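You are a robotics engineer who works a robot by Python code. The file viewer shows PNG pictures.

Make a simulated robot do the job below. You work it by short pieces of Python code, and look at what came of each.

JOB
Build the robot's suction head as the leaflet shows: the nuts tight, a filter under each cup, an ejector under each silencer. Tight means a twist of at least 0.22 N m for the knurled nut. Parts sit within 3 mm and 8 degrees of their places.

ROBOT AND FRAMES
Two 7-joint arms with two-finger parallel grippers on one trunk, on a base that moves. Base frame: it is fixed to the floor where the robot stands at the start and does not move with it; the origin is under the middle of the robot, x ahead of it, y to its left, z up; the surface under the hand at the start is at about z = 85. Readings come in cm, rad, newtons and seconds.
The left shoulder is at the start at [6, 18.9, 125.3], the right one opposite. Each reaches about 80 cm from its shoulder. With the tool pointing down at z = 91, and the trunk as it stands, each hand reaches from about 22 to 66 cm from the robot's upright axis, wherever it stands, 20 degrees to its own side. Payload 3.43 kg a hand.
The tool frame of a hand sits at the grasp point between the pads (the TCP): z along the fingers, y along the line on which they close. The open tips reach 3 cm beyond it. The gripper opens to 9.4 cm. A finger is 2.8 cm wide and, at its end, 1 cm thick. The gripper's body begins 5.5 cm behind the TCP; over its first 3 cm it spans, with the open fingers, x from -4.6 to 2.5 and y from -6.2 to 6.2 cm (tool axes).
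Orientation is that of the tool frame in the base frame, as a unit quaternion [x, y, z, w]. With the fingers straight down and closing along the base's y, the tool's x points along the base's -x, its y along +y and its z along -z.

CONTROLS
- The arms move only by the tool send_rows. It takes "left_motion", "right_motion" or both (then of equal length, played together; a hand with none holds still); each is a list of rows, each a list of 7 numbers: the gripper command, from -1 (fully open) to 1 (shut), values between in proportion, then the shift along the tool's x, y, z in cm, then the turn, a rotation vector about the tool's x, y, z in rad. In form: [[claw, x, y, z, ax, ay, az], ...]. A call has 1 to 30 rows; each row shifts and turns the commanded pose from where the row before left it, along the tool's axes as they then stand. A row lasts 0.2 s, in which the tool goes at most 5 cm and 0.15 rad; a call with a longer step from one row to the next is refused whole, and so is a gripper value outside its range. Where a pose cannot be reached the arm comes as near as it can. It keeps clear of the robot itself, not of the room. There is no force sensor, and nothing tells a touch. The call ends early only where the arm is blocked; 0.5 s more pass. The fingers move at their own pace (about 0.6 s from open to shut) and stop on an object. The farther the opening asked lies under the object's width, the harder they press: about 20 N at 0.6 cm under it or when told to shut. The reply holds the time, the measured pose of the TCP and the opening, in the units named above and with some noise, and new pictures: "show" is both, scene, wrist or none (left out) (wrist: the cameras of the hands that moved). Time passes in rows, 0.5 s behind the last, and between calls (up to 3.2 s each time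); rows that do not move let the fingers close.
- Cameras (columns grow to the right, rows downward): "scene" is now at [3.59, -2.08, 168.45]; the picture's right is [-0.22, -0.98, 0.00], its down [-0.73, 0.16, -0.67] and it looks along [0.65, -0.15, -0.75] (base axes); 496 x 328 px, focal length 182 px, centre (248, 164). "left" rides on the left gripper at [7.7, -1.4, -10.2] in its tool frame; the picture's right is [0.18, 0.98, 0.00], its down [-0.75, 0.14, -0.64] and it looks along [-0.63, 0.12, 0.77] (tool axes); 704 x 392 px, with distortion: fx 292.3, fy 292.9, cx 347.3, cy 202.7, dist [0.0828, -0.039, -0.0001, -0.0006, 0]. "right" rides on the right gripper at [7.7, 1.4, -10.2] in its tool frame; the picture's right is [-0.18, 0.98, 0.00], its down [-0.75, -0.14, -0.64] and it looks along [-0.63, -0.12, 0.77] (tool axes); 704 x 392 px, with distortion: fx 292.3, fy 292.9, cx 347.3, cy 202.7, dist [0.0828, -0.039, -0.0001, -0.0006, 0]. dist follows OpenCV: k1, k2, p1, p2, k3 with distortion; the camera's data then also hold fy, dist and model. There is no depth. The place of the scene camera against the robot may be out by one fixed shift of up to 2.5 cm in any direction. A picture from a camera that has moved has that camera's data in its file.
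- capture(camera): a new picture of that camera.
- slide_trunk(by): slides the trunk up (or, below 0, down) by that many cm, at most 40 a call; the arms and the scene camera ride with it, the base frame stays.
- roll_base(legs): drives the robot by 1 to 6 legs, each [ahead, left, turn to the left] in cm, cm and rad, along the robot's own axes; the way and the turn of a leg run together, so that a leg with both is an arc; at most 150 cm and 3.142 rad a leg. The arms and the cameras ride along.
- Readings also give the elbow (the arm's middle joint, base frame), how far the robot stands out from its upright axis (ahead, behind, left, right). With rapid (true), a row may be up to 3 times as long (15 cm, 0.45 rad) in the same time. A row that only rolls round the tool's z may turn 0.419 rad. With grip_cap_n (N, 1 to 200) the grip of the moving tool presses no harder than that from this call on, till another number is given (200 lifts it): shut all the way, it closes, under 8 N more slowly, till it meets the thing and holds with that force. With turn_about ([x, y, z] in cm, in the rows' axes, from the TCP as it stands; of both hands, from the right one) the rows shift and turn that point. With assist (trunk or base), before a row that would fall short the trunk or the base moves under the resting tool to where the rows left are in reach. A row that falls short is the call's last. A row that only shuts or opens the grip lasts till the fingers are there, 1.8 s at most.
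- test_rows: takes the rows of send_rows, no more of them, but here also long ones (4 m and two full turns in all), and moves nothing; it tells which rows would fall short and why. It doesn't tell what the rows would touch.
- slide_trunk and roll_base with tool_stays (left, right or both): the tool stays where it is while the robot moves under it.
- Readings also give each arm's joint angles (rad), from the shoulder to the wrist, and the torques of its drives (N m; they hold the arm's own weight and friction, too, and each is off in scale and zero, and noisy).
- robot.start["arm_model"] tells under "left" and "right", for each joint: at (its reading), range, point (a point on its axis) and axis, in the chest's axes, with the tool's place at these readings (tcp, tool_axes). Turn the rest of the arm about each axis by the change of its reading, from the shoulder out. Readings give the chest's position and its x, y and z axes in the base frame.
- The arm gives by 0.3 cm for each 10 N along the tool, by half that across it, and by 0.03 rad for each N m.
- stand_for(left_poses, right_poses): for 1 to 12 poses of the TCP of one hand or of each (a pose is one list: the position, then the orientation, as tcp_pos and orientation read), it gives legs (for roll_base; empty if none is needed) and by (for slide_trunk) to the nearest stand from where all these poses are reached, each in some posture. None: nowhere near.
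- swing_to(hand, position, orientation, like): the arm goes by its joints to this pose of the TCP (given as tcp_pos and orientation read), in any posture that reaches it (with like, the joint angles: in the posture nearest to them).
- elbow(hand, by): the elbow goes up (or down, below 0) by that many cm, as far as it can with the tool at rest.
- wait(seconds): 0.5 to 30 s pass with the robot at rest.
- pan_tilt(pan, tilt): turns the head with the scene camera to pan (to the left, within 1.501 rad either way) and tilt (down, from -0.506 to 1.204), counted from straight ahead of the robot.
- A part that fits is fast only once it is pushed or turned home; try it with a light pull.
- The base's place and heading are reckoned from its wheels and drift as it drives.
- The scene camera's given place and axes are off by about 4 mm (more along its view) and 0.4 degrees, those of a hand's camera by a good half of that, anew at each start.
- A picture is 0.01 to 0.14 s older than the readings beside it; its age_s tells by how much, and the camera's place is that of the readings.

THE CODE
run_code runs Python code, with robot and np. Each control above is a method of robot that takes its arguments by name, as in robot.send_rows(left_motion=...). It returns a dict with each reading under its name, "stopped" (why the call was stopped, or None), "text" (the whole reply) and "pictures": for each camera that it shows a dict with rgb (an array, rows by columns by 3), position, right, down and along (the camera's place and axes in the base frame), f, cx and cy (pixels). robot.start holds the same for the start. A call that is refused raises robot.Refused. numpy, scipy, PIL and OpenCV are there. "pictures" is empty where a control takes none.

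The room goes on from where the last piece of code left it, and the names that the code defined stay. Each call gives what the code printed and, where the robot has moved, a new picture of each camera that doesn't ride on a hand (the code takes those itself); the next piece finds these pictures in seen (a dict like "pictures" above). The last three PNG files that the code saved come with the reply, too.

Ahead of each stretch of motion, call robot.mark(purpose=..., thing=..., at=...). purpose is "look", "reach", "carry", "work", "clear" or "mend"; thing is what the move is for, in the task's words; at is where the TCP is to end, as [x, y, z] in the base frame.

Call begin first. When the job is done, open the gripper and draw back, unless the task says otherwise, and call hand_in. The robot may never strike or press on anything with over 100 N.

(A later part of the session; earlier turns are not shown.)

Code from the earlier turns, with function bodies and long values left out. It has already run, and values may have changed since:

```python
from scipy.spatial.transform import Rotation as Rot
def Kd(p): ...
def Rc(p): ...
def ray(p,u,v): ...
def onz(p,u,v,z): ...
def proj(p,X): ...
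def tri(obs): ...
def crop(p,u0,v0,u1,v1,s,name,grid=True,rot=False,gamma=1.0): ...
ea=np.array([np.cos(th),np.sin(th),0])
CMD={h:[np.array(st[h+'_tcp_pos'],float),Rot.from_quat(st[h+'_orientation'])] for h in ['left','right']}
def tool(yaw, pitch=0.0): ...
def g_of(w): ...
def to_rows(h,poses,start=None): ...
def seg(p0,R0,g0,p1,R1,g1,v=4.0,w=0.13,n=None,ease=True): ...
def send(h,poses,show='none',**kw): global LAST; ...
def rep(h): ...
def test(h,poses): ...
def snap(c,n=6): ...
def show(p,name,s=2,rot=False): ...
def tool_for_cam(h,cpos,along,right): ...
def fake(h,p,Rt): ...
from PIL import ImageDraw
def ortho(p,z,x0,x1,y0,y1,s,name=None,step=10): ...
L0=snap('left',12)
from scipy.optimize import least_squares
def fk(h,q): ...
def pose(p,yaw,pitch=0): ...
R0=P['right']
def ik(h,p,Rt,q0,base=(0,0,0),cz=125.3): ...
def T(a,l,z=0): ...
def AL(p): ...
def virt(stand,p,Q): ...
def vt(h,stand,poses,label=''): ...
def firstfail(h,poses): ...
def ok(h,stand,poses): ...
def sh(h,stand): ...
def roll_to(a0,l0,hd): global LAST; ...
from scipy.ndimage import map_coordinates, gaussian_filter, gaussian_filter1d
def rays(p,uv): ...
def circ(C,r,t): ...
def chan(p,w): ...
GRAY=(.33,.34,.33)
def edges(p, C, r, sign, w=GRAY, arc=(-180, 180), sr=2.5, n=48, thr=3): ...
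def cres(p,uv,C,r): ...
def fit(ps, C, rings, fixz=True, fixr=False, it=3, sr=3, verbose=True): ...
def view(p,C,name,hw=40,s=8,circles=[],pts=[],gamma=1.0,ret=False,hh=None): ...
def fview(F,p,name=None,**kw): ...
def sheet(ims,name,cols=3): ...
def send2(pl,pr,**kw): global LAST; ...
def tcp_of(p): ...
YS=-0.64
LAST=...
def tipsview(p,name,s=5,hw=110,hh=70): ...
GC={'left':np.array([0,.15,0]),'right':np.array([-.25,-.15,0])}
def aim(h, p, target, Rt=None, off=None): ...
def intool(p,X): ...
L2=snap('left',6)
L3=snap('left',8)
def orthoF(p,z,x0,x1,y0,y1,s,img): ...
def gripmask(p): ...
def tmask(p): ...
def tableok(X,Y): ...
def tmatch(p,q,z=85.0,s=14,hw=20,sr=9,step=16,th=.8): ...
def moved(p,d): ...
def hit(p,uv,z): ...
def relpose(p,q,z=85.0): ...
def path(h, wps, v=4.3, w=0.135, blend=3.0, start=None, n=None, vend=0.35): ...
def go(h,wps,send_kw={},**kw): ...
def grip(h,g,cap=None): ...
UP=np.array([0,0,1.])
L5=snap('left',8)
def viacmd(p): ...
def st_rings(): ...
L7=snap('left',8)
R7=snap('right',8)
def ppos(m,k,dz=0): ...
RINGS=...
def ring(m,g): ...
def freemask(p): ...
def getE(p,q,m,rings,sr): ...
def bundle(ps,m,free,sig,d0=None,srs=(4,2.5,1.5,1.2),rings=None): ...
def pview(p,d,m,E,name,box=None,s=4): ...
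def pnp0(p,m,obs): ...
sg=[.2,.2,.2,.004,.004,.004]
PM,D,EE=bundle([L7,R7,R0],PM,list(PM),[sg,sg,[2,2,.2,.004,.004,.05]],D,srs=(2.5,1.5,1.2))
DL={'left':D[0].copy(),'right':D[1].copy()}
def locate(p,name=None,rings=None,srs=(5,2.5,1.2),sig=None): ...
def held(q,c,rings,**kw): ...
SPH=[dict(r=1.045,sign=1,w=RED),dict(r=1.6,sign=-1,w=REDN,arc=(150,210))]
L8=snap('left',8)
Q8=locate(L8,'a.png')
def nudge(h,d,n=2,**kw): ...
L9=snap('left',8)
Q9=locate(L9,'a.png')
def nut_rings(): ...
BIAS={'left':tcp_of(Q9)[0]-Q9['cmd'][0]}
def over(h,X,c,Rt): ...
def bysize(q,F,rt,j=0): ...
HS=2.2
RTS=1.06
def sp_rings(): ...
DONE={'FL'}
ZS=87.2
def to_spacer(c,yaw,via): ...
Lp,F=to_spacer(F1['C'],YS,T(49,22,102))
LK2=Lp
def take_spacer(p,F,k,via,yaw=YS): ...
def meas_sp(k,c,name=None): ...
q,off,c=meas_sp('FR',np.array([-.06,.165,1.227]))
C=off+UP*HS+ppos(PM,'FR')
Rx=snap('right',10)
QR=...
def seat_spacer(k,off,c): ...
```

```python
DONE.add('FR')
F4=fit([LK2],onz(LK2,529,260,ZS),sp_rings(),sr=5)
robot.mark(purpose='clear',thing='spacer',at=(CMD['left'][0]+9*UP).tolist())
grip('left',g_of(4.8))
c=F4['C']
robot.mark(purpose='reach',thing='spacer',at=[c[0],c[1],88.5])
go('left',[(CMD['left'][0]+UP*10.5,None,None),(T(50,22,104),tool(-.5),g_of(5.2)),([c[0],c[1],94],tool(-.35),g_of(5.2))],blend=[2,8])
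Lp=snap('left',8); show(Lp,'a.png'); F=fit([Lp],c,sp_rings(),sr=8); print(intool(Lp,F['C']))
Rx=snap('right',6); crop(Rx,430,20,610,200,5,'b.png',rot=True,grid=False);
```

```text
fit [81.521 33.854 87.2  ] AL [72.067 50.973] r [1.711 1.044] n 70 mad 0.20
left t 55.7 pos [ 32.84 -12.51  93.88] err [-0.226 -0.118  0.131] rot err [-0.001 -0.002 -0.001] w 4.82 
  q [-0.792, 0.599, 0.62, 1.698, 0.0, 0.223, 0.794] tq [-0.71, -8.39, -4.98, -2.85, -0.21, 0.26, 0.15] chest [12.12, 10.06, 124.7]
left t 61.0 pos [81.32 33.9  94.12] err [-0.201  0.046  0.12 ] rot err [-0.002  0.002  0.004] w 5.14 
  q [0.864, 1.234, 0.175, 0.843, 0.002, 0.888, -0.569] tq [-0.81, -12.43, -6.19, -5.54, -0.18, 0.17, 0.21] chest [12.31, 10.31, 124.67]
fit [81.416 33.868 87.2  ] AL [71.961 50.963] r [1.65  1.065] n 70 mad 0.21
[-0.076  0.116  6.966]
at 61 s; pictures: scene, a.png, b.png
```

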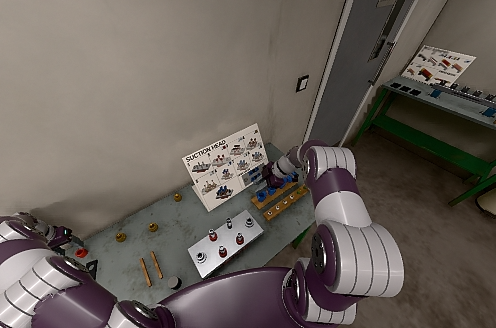

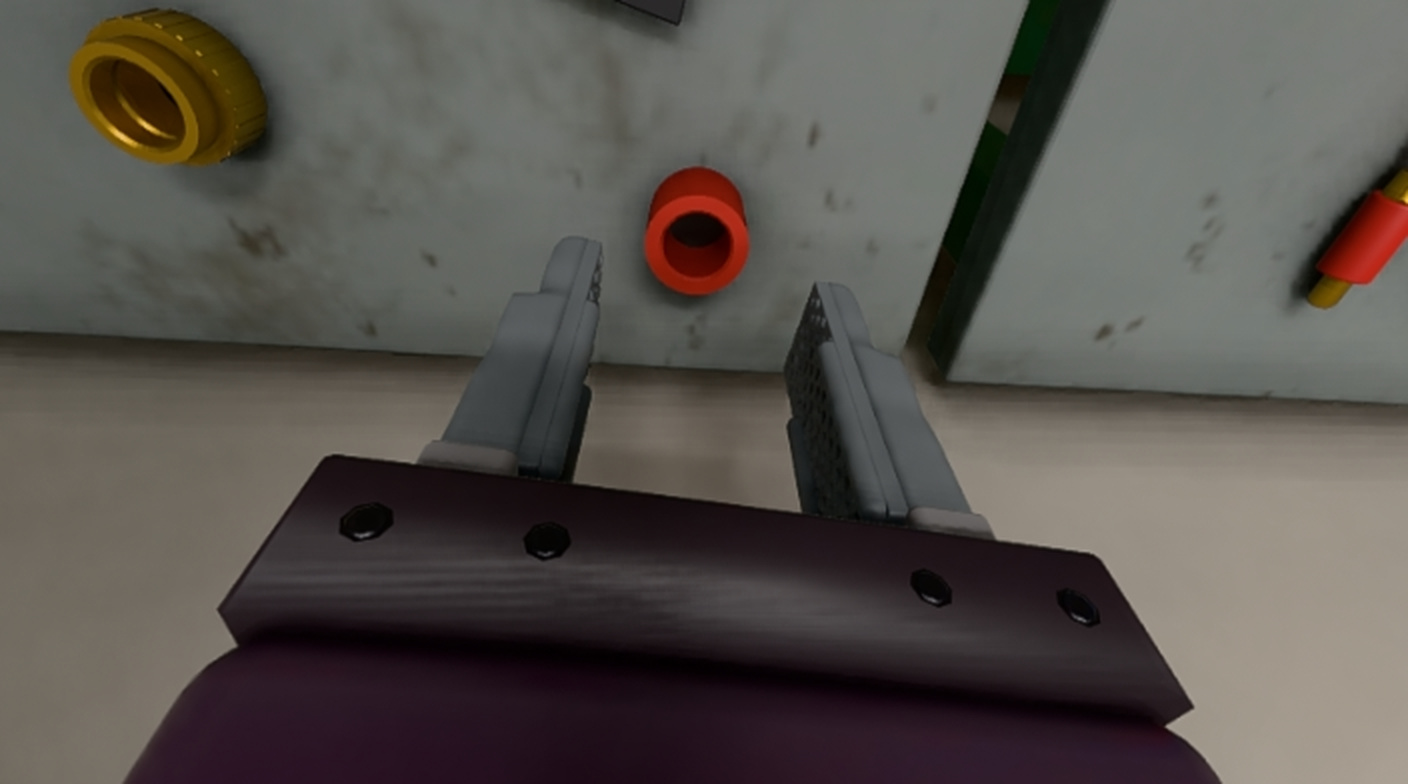

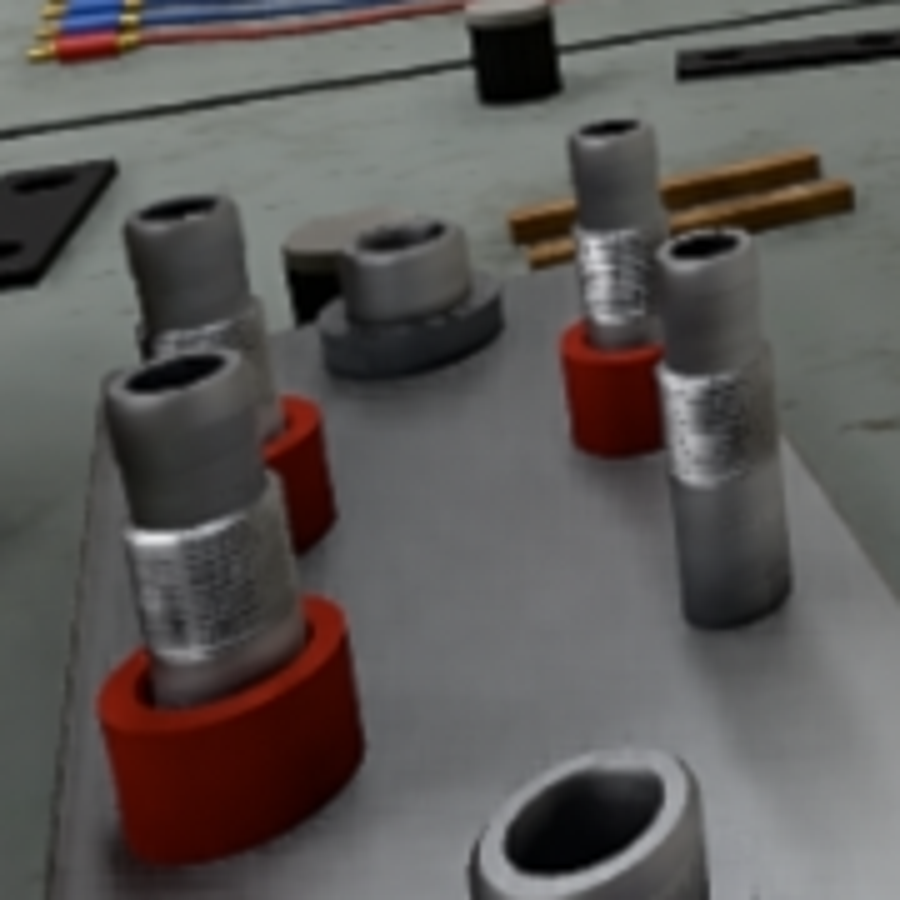

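```python
LN3=Lp
q,off,c=take_spacer(Lp,F,'BR',T(50,10))
C=off+UP*HS+ppos(PM,'BR')
Rx=snap('right',10); QR=locate(Rx,None,rings=[g for g in RINGS if (g[0] in('FR','FL') and not g[1]) or g[0] in('PR','PL') or (g[0]=='BR' and g[1])],srs=(2.5,1.2))
sheet([view(QR,C-UP*2,None,hw=45,s=8,circles=[(C,1.625),(C-HS*UP,1.625),(ppos(PM,'BR'),.81)]),view(q,C,None,hw=60,s=6,circles=[(C,1.625),(C-HS*UP,1.625),(C,1.06),(C-HS*UP,1.06)],gamma=.7)],'b.png')
```

```text
left t 62.6 pos [81.45 34.   88.36] err [-0.083  0.215 -0.011] rot err [-0.001  0.004  0.004] w 4.41 
  q [0.862, 1.422, 0.14, 0.707, -0.002, 0.876, -0.565] tq [-0.67, -12.71, -6.6, -5.5, -0.19, 0.05, 0.18] chest [12.32, 10.3, 124.67]
fit [81.252 33.903 87.237] AL [71.794 50.961] r [1.63  1.039] n 68 mad 0.11
[0.012 0.067 1.223]
left t 63.6 pos [81.41 34.04 88.36] err [-0.123  0.255 -0.011] rot err [-0.002  0.002  0.002] w 3.12 
  q [0.864, 1.414, 0.145, 0.716, 0.0, 0.867, -0.569] tq [-0.12, -12.27, -6.22, -5.55, -0.19, 0.1, 0.25] chest [12.32, 10.31, 124.67]
left t 68.5 pos [ 40.73 -14.2  101.97] err [ 0.018 -0.125 -0.061] rot err [ 0.003  0.003 -0.001] w 3.11 
  q [-0.592, 0.471, 0.534, 1.656, 0.0, 0.482, 0.592] tq [-0.85, -8.12, -5.4, -3.98, -0.19, 0.1, 0.28] chest [12.06, 10.08, 125.25]
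[(128, 0.11)]
 corr [ 0.195 -0.013  0.035] [-4.338 -0.248  0.922]
 held [-0.039  0.168  1.223] r [1.082] mad 0.29
off [ 0.229 -0.138  0.744]
[(198, 0.13)]
 corr [ 0.093  0.026 -0.026] [2.427 0.692 1.434]
at 69 s; pictures: scene, a.png, b.png
```

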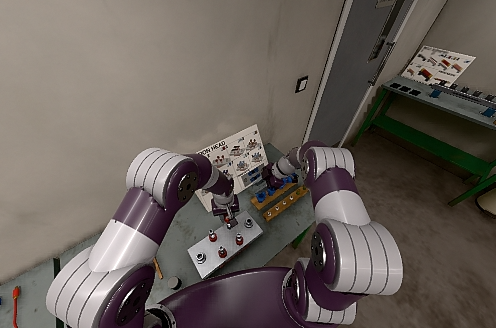

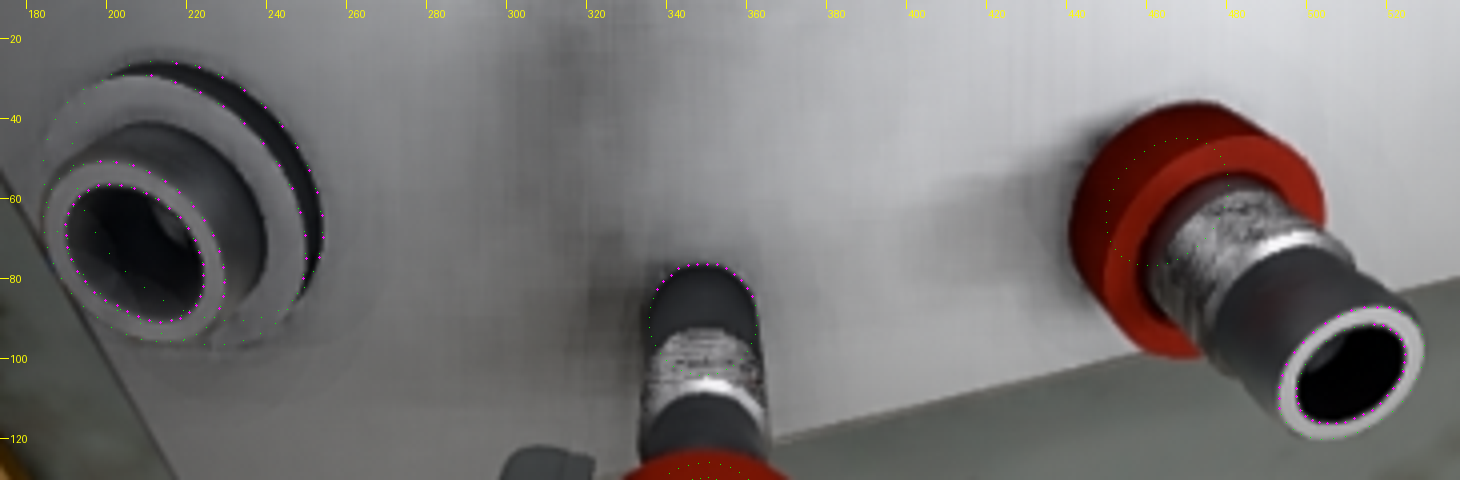

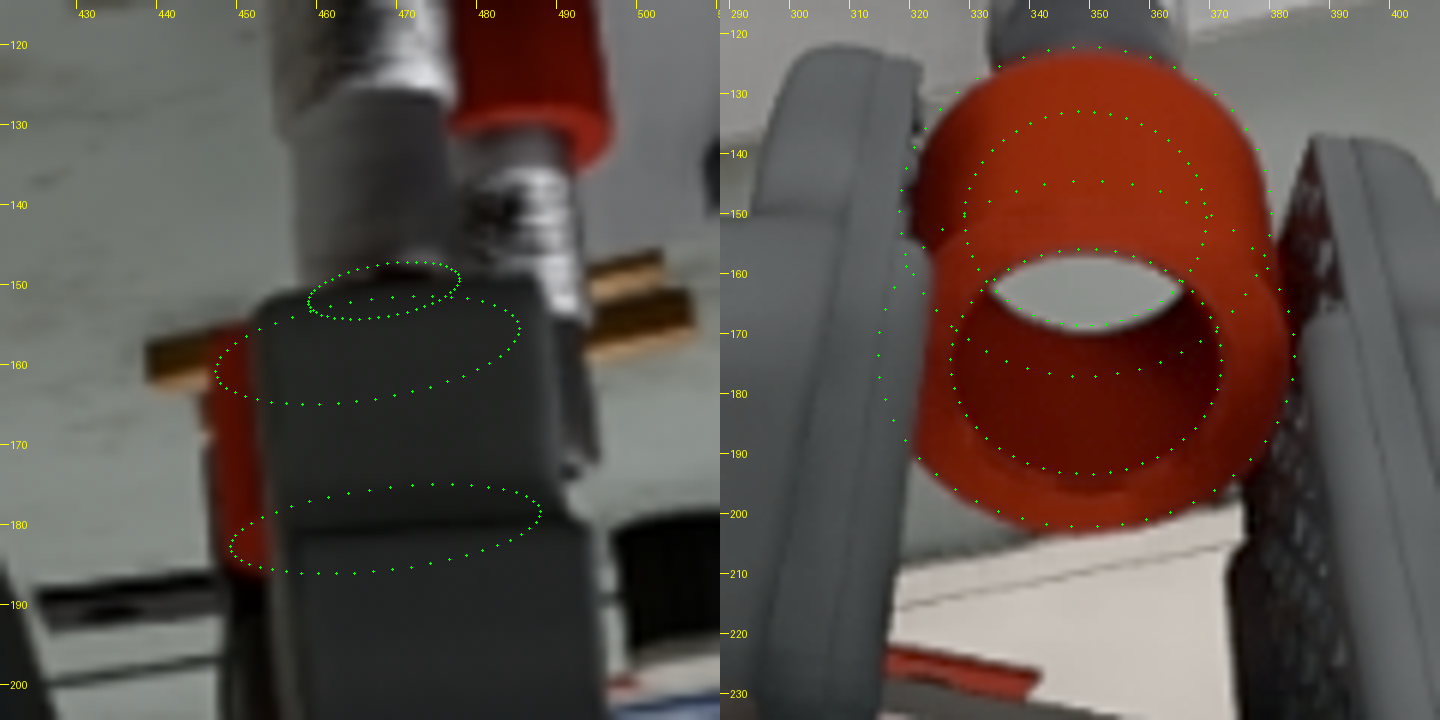

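```python
def seat_spacer(k,off,c):
    for i in range(2):
        if np.linalg.norm(off[:2])<.17 and off[2]<1.3: break
        nudge('left',[-off[0],-off[1],min(0,.4-off[2])])
        q,off,c=meas_sp(k,c,'a.png'); off=off+.04*ea
    assert np.linalg.norm(off[:2])<.2
    p0=CMD['left'][0]; lat=np.array([-off[0],-off[1],0])
    go('left',[(p0+lat-UP*min(.5,off[2]-.1),None,None),(p0+lat-UP*(off[2]-PM['dzb']-.15),None,None)],v=1.8,blend=.1)
    Lz=snap('left',6); Rz=snap('right',6); t,Q=tcp_of(Lz)
    sheet([view(Lz,t+Q.apply(c),None,hw=70,s=4,gamma=.7,circles=[(t+Q.apply(c),RTS)]),view(moved(Rz,DL['right']),ppos(PM,k,-5),None,hw=56,s=5,circles=[(ppos(PM,k,PM['dzb']),1.625),(ppos(PM,k,PM['dzb']+HS),1.625)])],'b.png')
seat_spacer('BR',off+.04*ea,c)
crop(LK2,460,15,630,220,5,'c.png');
```

```text
left t 69.2 pos [ 40.47 -14.03 101.75] err [ 0.026 -0.102  0.063] rot err [ 0.002 -0.001  0.002] w 3.11 
  q [-0.599, 0.468, 0.541, 1.663, 0.0, 0.469, 0.6] tq [-0.87, -8.12, -5.39, -3.83, -0.09, 0.28, 0.1] chest [12.05, 10.08, 125.25]
[(128, 0.15)]
 corr [0.062 0.004 0.05 ] [-5.357 -0.406  2.445]
 held [-0.067  0.178  1.223] r [1.064] mad 0.11
off [-0.059  0.006  0.508]
left t 70.9 pos [ 40.48 -13.83  94.28] err [0.016 0.095 0.397] rot err [ 0.003  0.001 -0.001] w 3.12 
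  q [-0.597, 0.661, 0.604, 1.557, 0.002, 0.319, 0.595] tq [-0.14, -8.44, -4.49, -2.96, -0.18, 0.17, 0.15] chest [12.05, 10.08, 125.26]
at 71 s; pictures: scene, a.png, b.png, c.png
```

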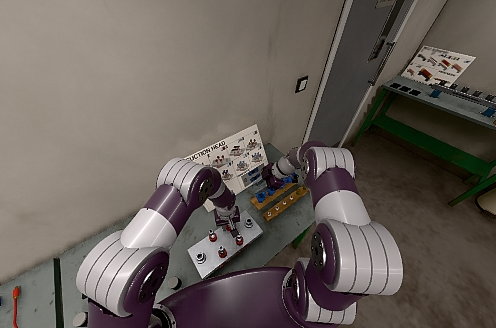

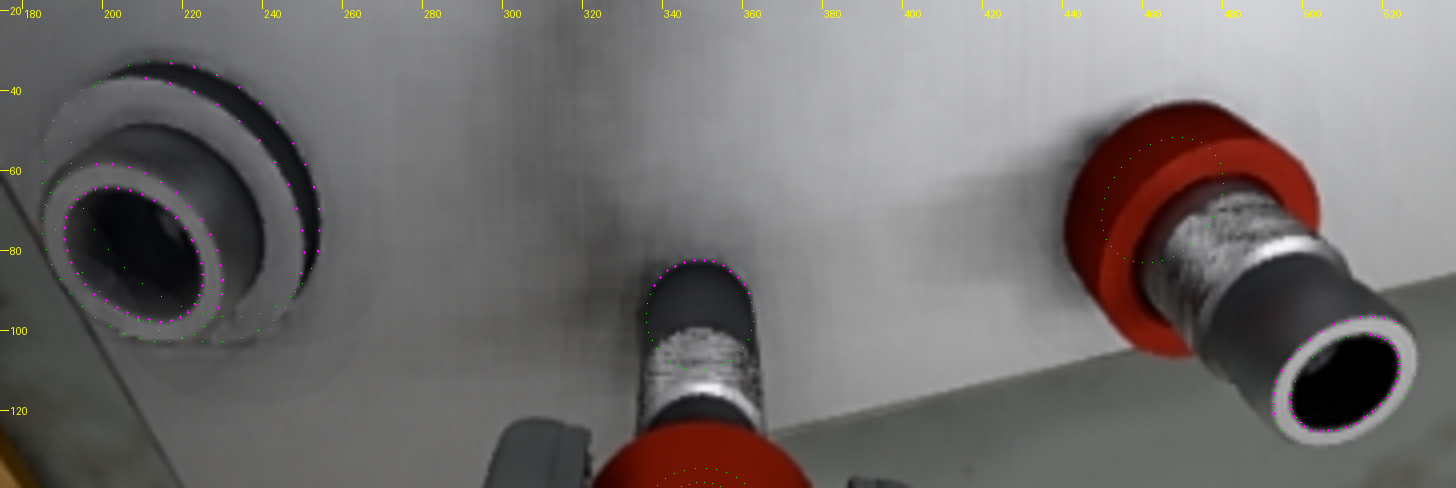

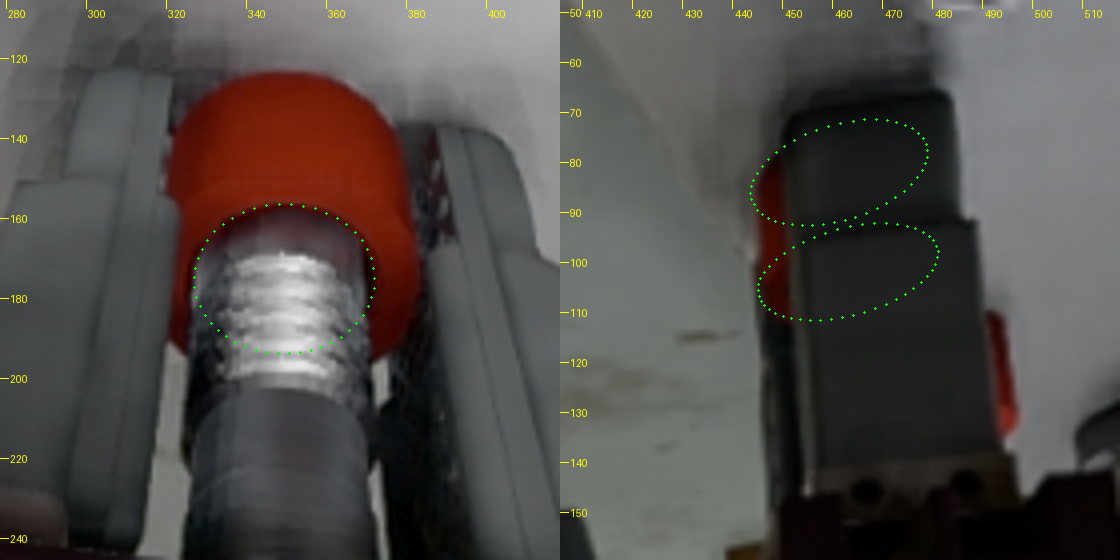

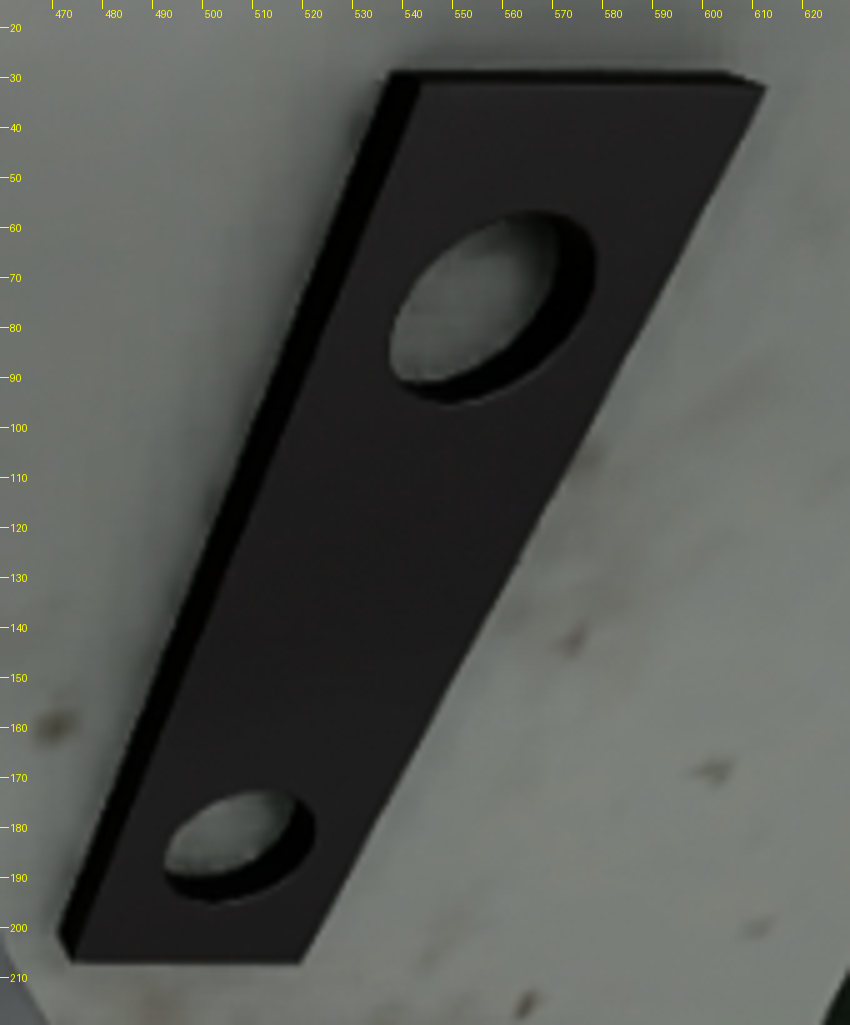

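```python
ims=[]
for p,uv in [(L0,(438,168)),(L2,(403,163)),(L5,(392,160)),(L0,(252,125)),(L2,(290,130)),(L3,(355,140))]:
    ims.append(view(p,np.array(uv),None,hw=26,s=9,gamma=.6))
sheet(ims,'a.png')
zz=85.6
cs=[onz(LK2,u,v,zz) for u,v in [(543.5,31.5),(612.5,32),(519.5,207),(474.5,207)]]
print(np.array(cs),[np.linalg.norm(cs[i]-cs[(i+1)%4]) for i in range(4)])
for z in [85.1,85,84.9]: print(z,onz(LK2,537.5,28.5,z)-cs[0],onz(LK2,471,201,z)-cs[3])
HR=[dict(r=1.1,sign=-1,arc=(-60,60)),dict(r=1.1,sign=1,arc=(110,250),thr=1.5)]
Fa=fit([LK2],onz(LK2,558,75.5,zz),HR); Fb=fit([LK2],onz(LK2,507.5,184,zz),HR); print(np.linalg.norm(Fa['C']-Fb['C']))
sheet([fview(Fa,LK2,hw=30,gamma=.6),fview(Fb,LK2,hw=30,gamma=.6)],'b.png')
```

```text
[[63.002 36.651 85.6  ]
 [64.721 40.026 85.6  ]
 [76.065 34.24  85.6  ]
 [74.445 30.944 85.6  ]] [np.float64(3.7875048234511928), np.float64(12.734198580164286), np.float64(3.672366130714546), np.float64(12.787486758517346)]
85.1 [-0.099 -0.074 -0.5  ] [-0.301 -0.067 -0.5  ]
85 [-0.058 -0.032 -0.6  ] [-0.202 -0.055 -0.6  ]
84.9 [-0.017  0.01  -0.7  ] [-0.103 -0.042 -0.7  ]
fit [65.969 37.279 85.6  ] AL [56.142 50.89 ] r [1.058 1.114] n 33 mad 0.11
fit [73.105 33.646 85.6  ] AL [63.902 48.917] r [1.049 1.106] n 35 mad 0.10
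8.007253716812002
at 71 s; pictures: a.png, b.png
```

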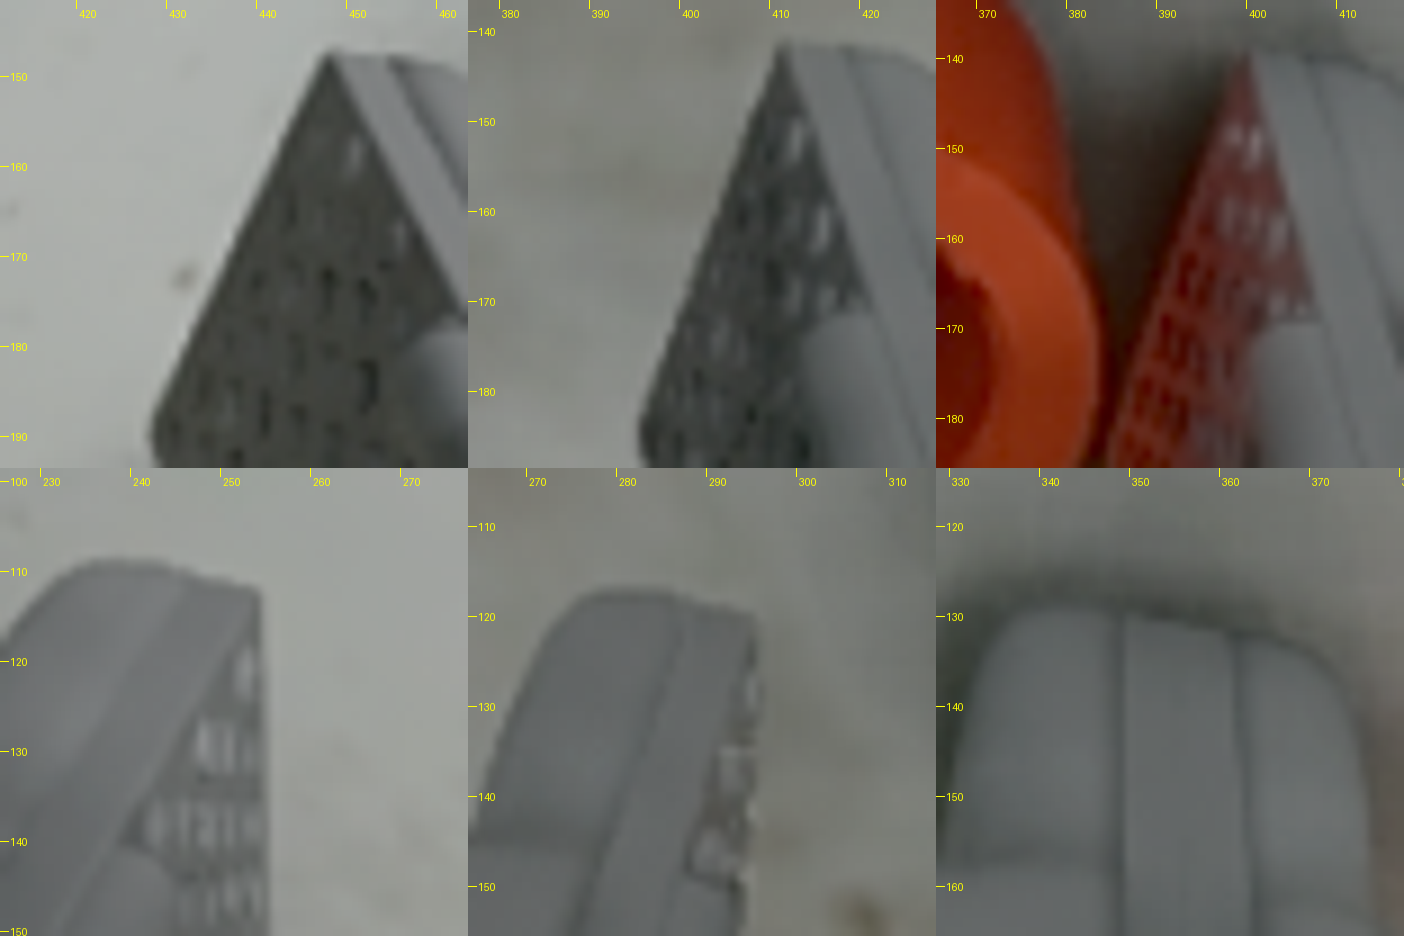

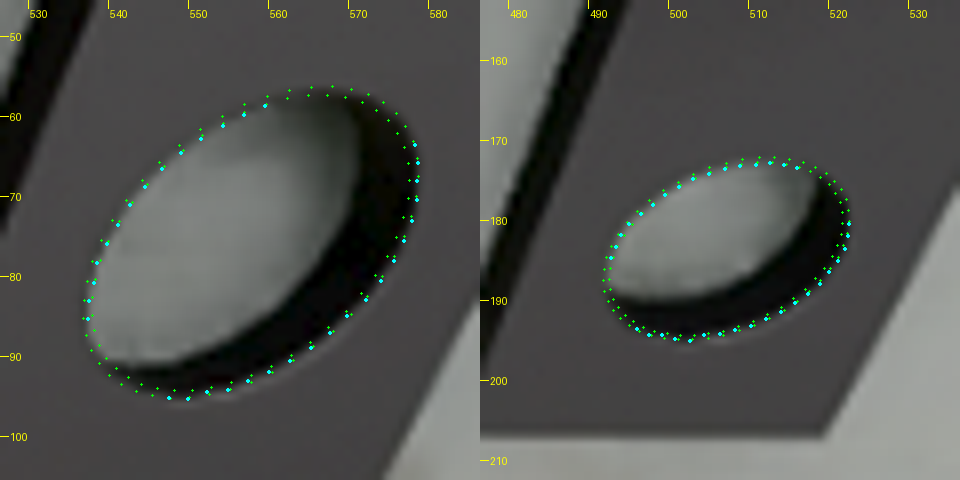

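```python
obs=[(L0,9.41,1,0,(448.3,147.0)),(L0,9.41,1,1,(428.0,189.3)),(L2,5.57,1,0,(411.4,141.2)),(L2,5.57,1,1,(395.3,184.0)),(L5,4.4,1,0,(400.2,139.0)),(L0,9.41,-1,0,(254.5,112.0)),(L2,5.57,-1,0,(295.3,119.7)),(L3,0,1,0,(355.5,130.6))]
def f(x):
    out=[]
    for p,w,sg,far,uv in obs:
        t,Q=tcp_of(p); loc=np.array([x[0]+(-x[3] if far else x[3]),sg*w/2,0]); loc=Rot.from_rotvec([0,0,x[4]]).apply(loc)+[0,x[1],x[2]]
        out.append(proj(p,t+Q.apply(loc))[0]-uv)
    return np.concatenate(out)
s=least_squares(f,[0,.15,3,1.4,0]); print(s.x,s.fun)
```

```text
[0.135 0.159 2.819 1.329 0.004] [ 0.258  0.246  0.438  0.028 -0.222 -0.396 -0.363  0.039 -0.57  -0.218 -0.702 -0.227  1.328  0.269 -0.16   0.265]
at 71 s; pictures: none, as the robot has not moved
```

```python
TIP={'left':np.array([.135,.16,2.85])}
GC['left']=np.array([.1,.165,0])
def find(q,Pn,On,sign,I,sr,thr,M=None):
    # Pn: (N,2,3) a point and a second one along the edge; On: (N,3) a point on the 'outer' side
    uv=proj(q,Pn[:,0]); tg=proj(q,Pn[:,1])-uv; tg/=np.linalg.norm(tg,axis=1,keepdims=True); nr=np.c_[tg[:,1],-tg[:,0]]
    nr*=np.sign(np.sum(nr*(proj(q,On)-uv),1))[:,None]
    s=np.arange(-sr-1,sr+1.01,.1)
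    pr=np.mean([map_coordinates(I,[uv[:,1:2]+s*nr[:,1:2]+k*tg[:,1:2],uv[:,0:1]+s*nr[:,0:1]+k*tg[:,0:1]],order=3,mode='nearest') for k in (-.6,0,.6)],0)
    g=gaussian_filter1d(pr,4,axis=1,order=1,mode='nearest')*10; g=np.where(sign[:,None]==0,np.abs(g),g*sign[:,None])
    i=10+np.argmax(g[:,10:-10],1); okk=(g[np.arange(len(i)),i]>thr)&(i>10)&(i<len(s)-11)&(uv[:,0]>3)&(uv[:,0]<700)&(uv[:,1]>3)&(uv[:,1]<388)
    U=uv+s[i][:,None]*nr
    if M is not None: okk&=M[np.clip(np.round(U[:,1]).astype(int),0,391),np.clip(np.round(U[:,0]).astype(int),0,703)]>0
    return U,nr,okk
def mfit(qs,fn,m,sig,w=GRAY,srs=(6,3,1.5,1.2),thr=3,mask=True,verbose=True):
    qs=qs if isinstance(qs,list) else [qs]; m0=dict(m); m=dict(m); ks=list(sig)
    Is=[chan(q,w) for q in qs]; Ms=[(mask if isinstance(mask,np.ndarray) else gripmask(q)) if mask is not False else None for q in qs]
    for sr in srs:
        mref=dict(m); FF=[find(q,*fn(m,q,mref),I,sr,thr,M) for q,I,M in zip(qs,Is,Ms)]
        def fr(x):
            mm=dict(m); mm.update(zip(ks,x)); return np.concatenate([np.sum((proj(q,fn(mm,q,mref)[0][:,0])-U)*nr,1)[o] for q,(U,nr,o) in zip(qs,FF)])
        def f(x):
            r=fr(x); sc=max(.3,sr*.15); return np.r_[np.sign(r)*np.sqrt(2*np.log1p((r/sc)**2/2))*.6,(x-[m0[k] for k in ks])/[sig[k] for k in ks]]
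        s=least_squares(f,[m[k] for k in ks],x_scale=[sig[k] for k in ks],max_nfev=40); m.update(zip(ks,map(float,s.x)))
    r=fr(s.x)
    if verbose: print(' mfit',{k:round(m[k],3) for k in ks},'n',len(r),'mad %.2f'%np.median(np.abs(r)))
    m['_pts']=[U[o] for U,nr,o in FF]; return m
def mview(q,fn,m,name,i=0,s=5,gamma=.7,pad=12,extra=[]):
    uv=proj(q,fn(m,q,m)[0][:,0]); U=m['_pts'][i] if i is not None else np.zeros((0,2))
    u0,v0=np.maximum(uv.min(0)-pad,0).astype(int); u1,v1=np.minimum(uv.max(0)+pad,[704,392]).astype(int)
    im=crop(q,u0,v0,u1,v1,s,'_t.jpg',gamma=gamma); D=ImageDraw.Draw(im)
    for a in (uv-[u0,v0]+.5)*s: D.ellipse([a[0]-1,a[1]-1,a[0]+1,a[1]+1],fill=(0,255,0))
    for a in (U-[u0,v0]+.5)*s: D.ellipse([a[0]-1,a[1]-1,a[0]+1,a[1]+1],fill=(255,0,255))
    for C,r in extra:
        for a in (proj(q,circ(C,r,np.linspace(0,2*np.pi,37)))-[u0,v0]+.5)*s: D.ellipse([a[0]-1,a[1]-1,a[0]+1,a[1]+1],fill=(0,255,255))
    if name: im.save(name)
    return im
def arcpts(C,r,t,sign):
    C=np.array(C,float); return np.stack([circ(C,r,t),circ(C,r,t+1e-3)],1),circ(C,r*1.05,t),np.full(len(t),sign)
def linepts(a,b,out,n,sign):
    t=np.linspace(0,1,n)[:,None]; P_=a+(b-a)*t; return np.stack([P_,P_+(b-a)*1e-3],1),P_+out*.05,np.full(n,sign)
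def cat(L): return [np.concatenate(x) for x in zip(*L)]
def link_fn(m,q,ref):
    # local frame: u along the link; top face centre at (x,y,z)
    def frame(m): return np.array([m['x'],m['y'],m['z']]),Rot.from_euler('ZYX',[m['yaw'],m['pit'],m['rol']]).as_matrix()
    c0,R_0=frame(ref); cam=R_0.T@(q['position']-c0); L_=[]; X,Y=np.array([1.,0,0]),np.array([0,1.,0])
    for sg in (-1,1):
        z=-m['t'] if cam[1]*sg>ref['W']/2 else 0
        L_.append(linepts(np.array([-6,sg*m['W']/2,z]),np.array([6,sg*m['W']/2,z]),sg*Y,25,1))
        z=-m['t'] if cam[0]*sg>ref['L']/2 else 0
        L_.append(linepts(np.array([sg*m['L']/2,-1.5,z]),np.array([sg*m['L']/2,1.5,z]),sg*X,10,1))
        t0=np.arctan2(cam[1],cam[0]-sg*ref['S']/2); t=np.radians(np.arange(-60,61,10))
        L_.append(arcpts([sg*m['S']/2,0,0],m['r'],t0+t,-1)); L_.append(arcpts([sg*m['S']/2,0,-m['t']],m['r'],t0+t+np.pi,-1))
    Pn,On,sn=cat(L_); c,R_=frame(m); return Pn@R_.T+c,On@R_.T+c,sn
c=(Fa['C']+Fb['C'])/2; d=Fb['C']-Fa['C']
K2=dict(x=c[0],y=c[1],z=85.6,yaw=np.arctan2(d[1],d[0]),pit=0,rol=0,L=12.8,W=3.8,S=PM['sl'],r=1.09,t=.65)
K2=mfit(LK2,link_fn,K2,dict(x=.5,y=.5,z=.5,yaw=.05,pit=.004,rol=.004,L=.3,W=.2,r=.1,t=.2),srs=(3,1.5,1.2)); mview(LK2,link_fn,K2,'b.png')
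DONE.add('BR')
robot.mark(purpose='clear',thing='spacer',at=(CMD['left'][0]+9*UP).tolist())
grip('left',g_of(4.8))
c=np.array([K2['x'],K2['y'],92.3])
robot.mark(purpose='reach',thing='link',at=[c[0],c[1],88.1])
go('left',[(CMD['left'][0]+UP*10.5,None,None),(T(50,20,103),tool(-.55),g_of(5.6)),(c,tool(K2['yaw']),g_of(5.6))],blend=[2,8])
Lp=snap('left',8); show(Lp,'a.png')
K=mfit(Lp,link_fn,K2,dict(x=.5,y=.5,z=.5,yaw=.05,pit=.004,rol=.004,L=.3,W=.2,r=.1,t=.2),srs=(8,4,1.5,1.2)); mview(Lp,link_fn,K,'c.png'); print(intool(Lp,[K['x'],K['y'],K['z']]))
```

```text
mfit {'x': 69.67, 'y': 35.505, 'z': 85.469, 'yaw': -0.47, 'pit': 0.001, 'rol': 0.0, 'L': 12.919, 'W': 3.84, 'r': 1.081, 't': 0.71} n 112 mad 0.09
left t 71.4 pos [ 40.56 -13.78  94.01] err [0.096 0.145 0.127] rot err [ 0.003  0.001 -0.001] w 4.77 
  q [-0.597, 0.66, 0.607, 1.56, 0.002, 0.314, 0.597] tq [-0.98, -9.21, -5.26, -3.26, -0.22, 0.26, 0.17] chest [12.06, 10.06, 125.25]
left t 76.0 pos [69.6  35.77 92.47] err [-0.07   0.265  0.17 ] rot err [0.001 0.004 0.002] w 5.57 
  q [0.963, 0.853, 0.51, 1.307, -0.005, 0.473, -0.785] tq [-0.92, -10.2, -5.48, -3.78, -0.17, 0.05, 0.2] chest [12.23, 10.38, 125.36]
 mfit {'x': 69.658, 'y': 35.454, 'z': 85.478, 'yaw': -0.472, 'pit': 0.002, 'rol': 0.0, 'L': 12.917, 'W': 3.842, 'r': 1.074, 't': 0.702} n 111 mad 0.10
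[-0.192 -0.239  7.111]
at 76 s; pictures: scene, b.png, a.png, c.png
```

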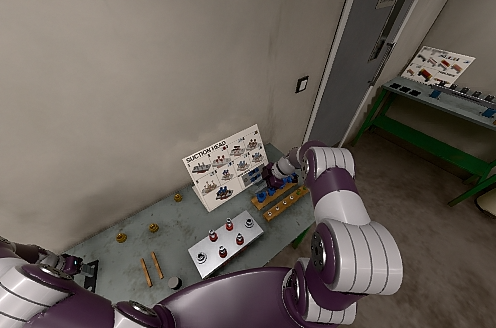

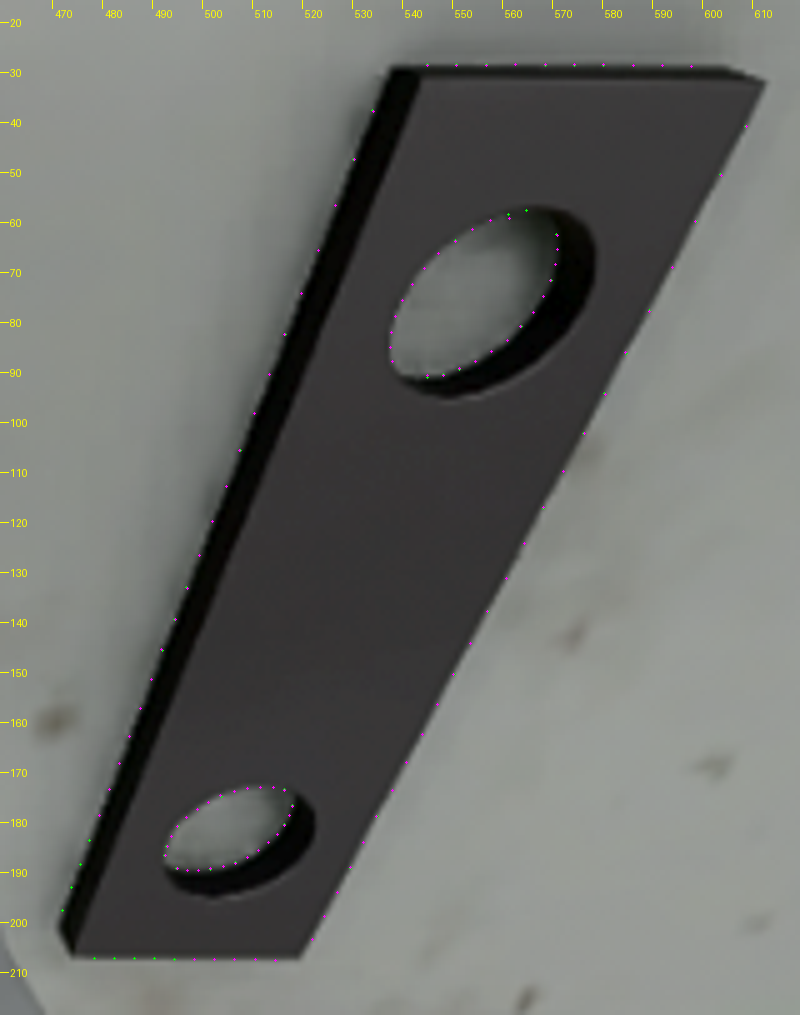

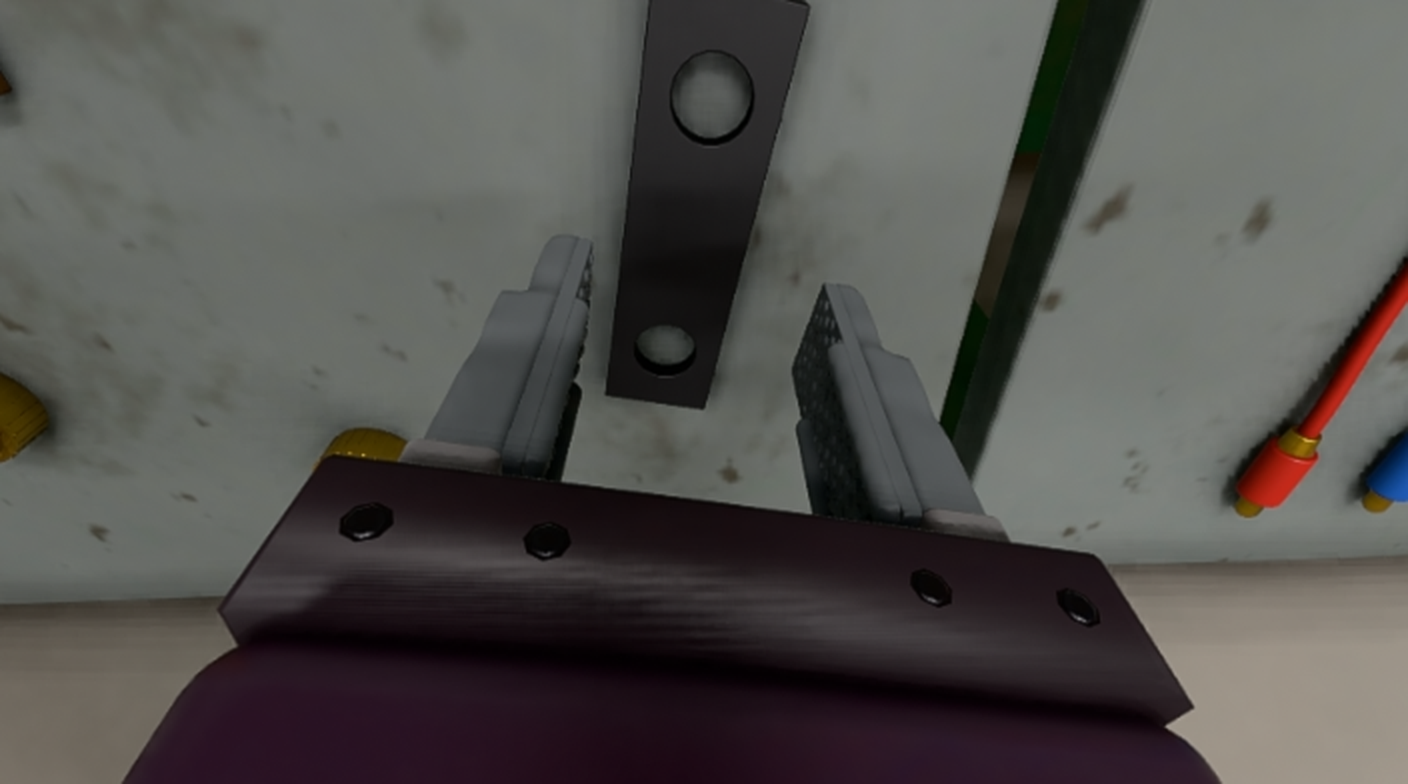

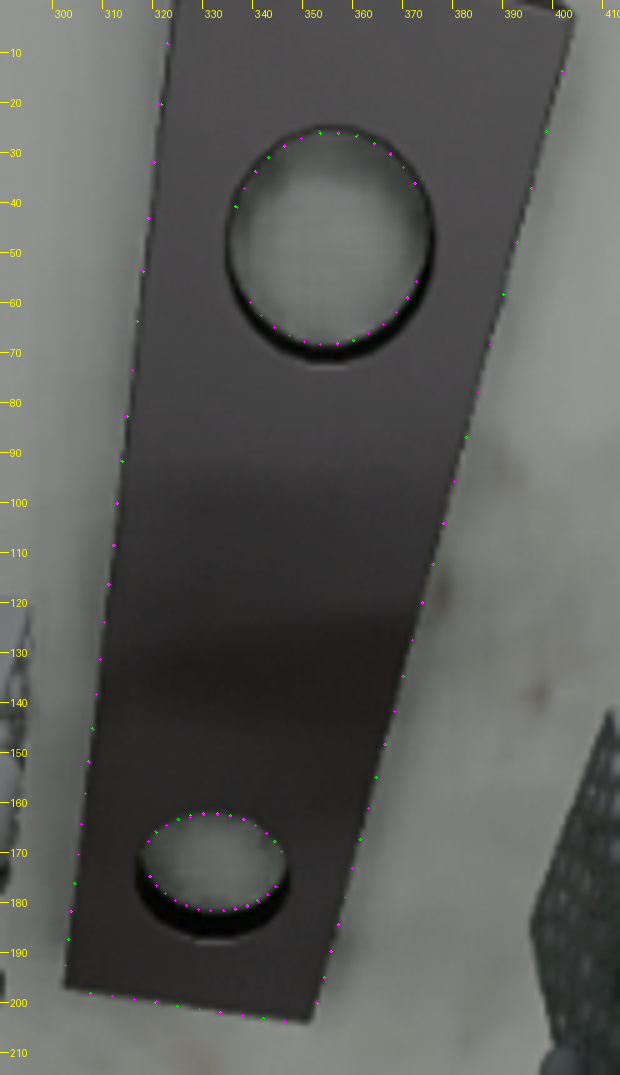

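```python
PM['sl']=8.0
PM,D,EE=bundle([L7,R7,R0,L8,L9],PM,[k for k in PM if k!='sl'],[sg,sg,[2,2,.2,.004,.004,.05],sg,sg],list(D)+[Q8['d'],Q9['d']],srs=(3,1.5,1.2))
print({k:round(float(v),3) for k,v in PM.items()}); print(D)
DL={'left':D[[0,3,4]].mean(0),'right':D[1].copy()}
BIAS['left']=tcp_of(moved(L9,D[4]))[0]-L9['cmd'][0]; print(BIAS)
K.update(S=8.0,L=12.8,W=3.8,r=1.065,t=.7)
LSIG=dict(x=.5,y=.5,z=.5,yaw=.05,pit=.004,rol=.004)
K=mfit(Lp,link_fn,K,LSIG,srs=(3,1.5,1.2)); C=np.array([K['x'],K['y'],K['z']]); print(intool(Lp,C))
t,Q=tcp_of(Lp); yerr=(Q*tool(0).inv()).as_rotvec()[2]-K['yaw']; print('yaw err',yerr)
Rt=Rot.from_euler('z',-yerr)*CMD['left'][1]
tg=aim('left',Lp,C,Rt,off=np.array([.1,.165,2.25]))
go('left',[(tg,Rt,g_of(5.0))],v=2.2)
Lx=snap('left',6); Kx=mfit(Lx,link_fn,K,LSIG); mview(Lx,link_fn,Kx,'c.png',pad=40); print(intool(Lx,[Kx['x'],Kx['y'],Kx['z']]),(tcp_of(Lx)[1]*tool(0).inv()).as_rotvec()[2]-Kx['yaw'])
```

```text
[(242, 0.1), (294, 0.17), (289, 0.1), (200, 0.1), (192, 0.1)]
{'x': 37.794, 'y': -9.313, 'yaw': -0.221, 'zt': 98.101, 'sa': 7.599, 'sl': 8.0, 'pl': 11.795, 'dzp': -4.403, 'dzf': -6.244, 'dzb': -7.388, 'ri': 0.599, 'ro': 0.803, 'rb': 0.981, 'pi': 0.953, 'po': 1.257, 'pf': 1.984}
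[[-0.053 -0.12   0.104 -0.004  0.001  0.001]
 [-0.191  0.192 -0.081  0.001  0.001  0.   ]
 [-0.157 -0.118 -0.169  0.002  0.001 -0.018]
 [ 0.131 -0.013  0.046 -0.003 -0.     0.001]
 [ 0.114 -0.058  0.101 -0.003 -0.     0.001]]
{'left': array([-0.071, -0.219,  0.181])}
 mfit {'x': 69.586, 'y': 35.478, 'z': 85.654, 'yaw': -0.472, 'pit': 0.004, 'rol': 0.001} n 111 mad 0.10
[-0.116 -0.25   6.936]
yaw err 0.0005848883418425599
left t 77.8 pos [69.53 35.05 88.04] err [-0.107 -0.002  0.427] rot err [0.    0.002 0.002] w 5.01 
  q [0.951, 0.979, 0.518, 1.227, 0.0, 0.419, -0.777] tq [-1.81, -8.69, -4.62, -2.73, -0.1, -0.06, 0.25] chest [12.14, 10.32, 125.21]
 mfit {'x': 69.595, 'y': 35.38, 'z': 85.542, 'yaw': -0.473, 'pit': 0.004, 'rol': 0.001} n 95 mad 0.10
[0.164 0.32  2.435] 0.0010479606685410148
at 78 s; pictures: scene, c.png
```

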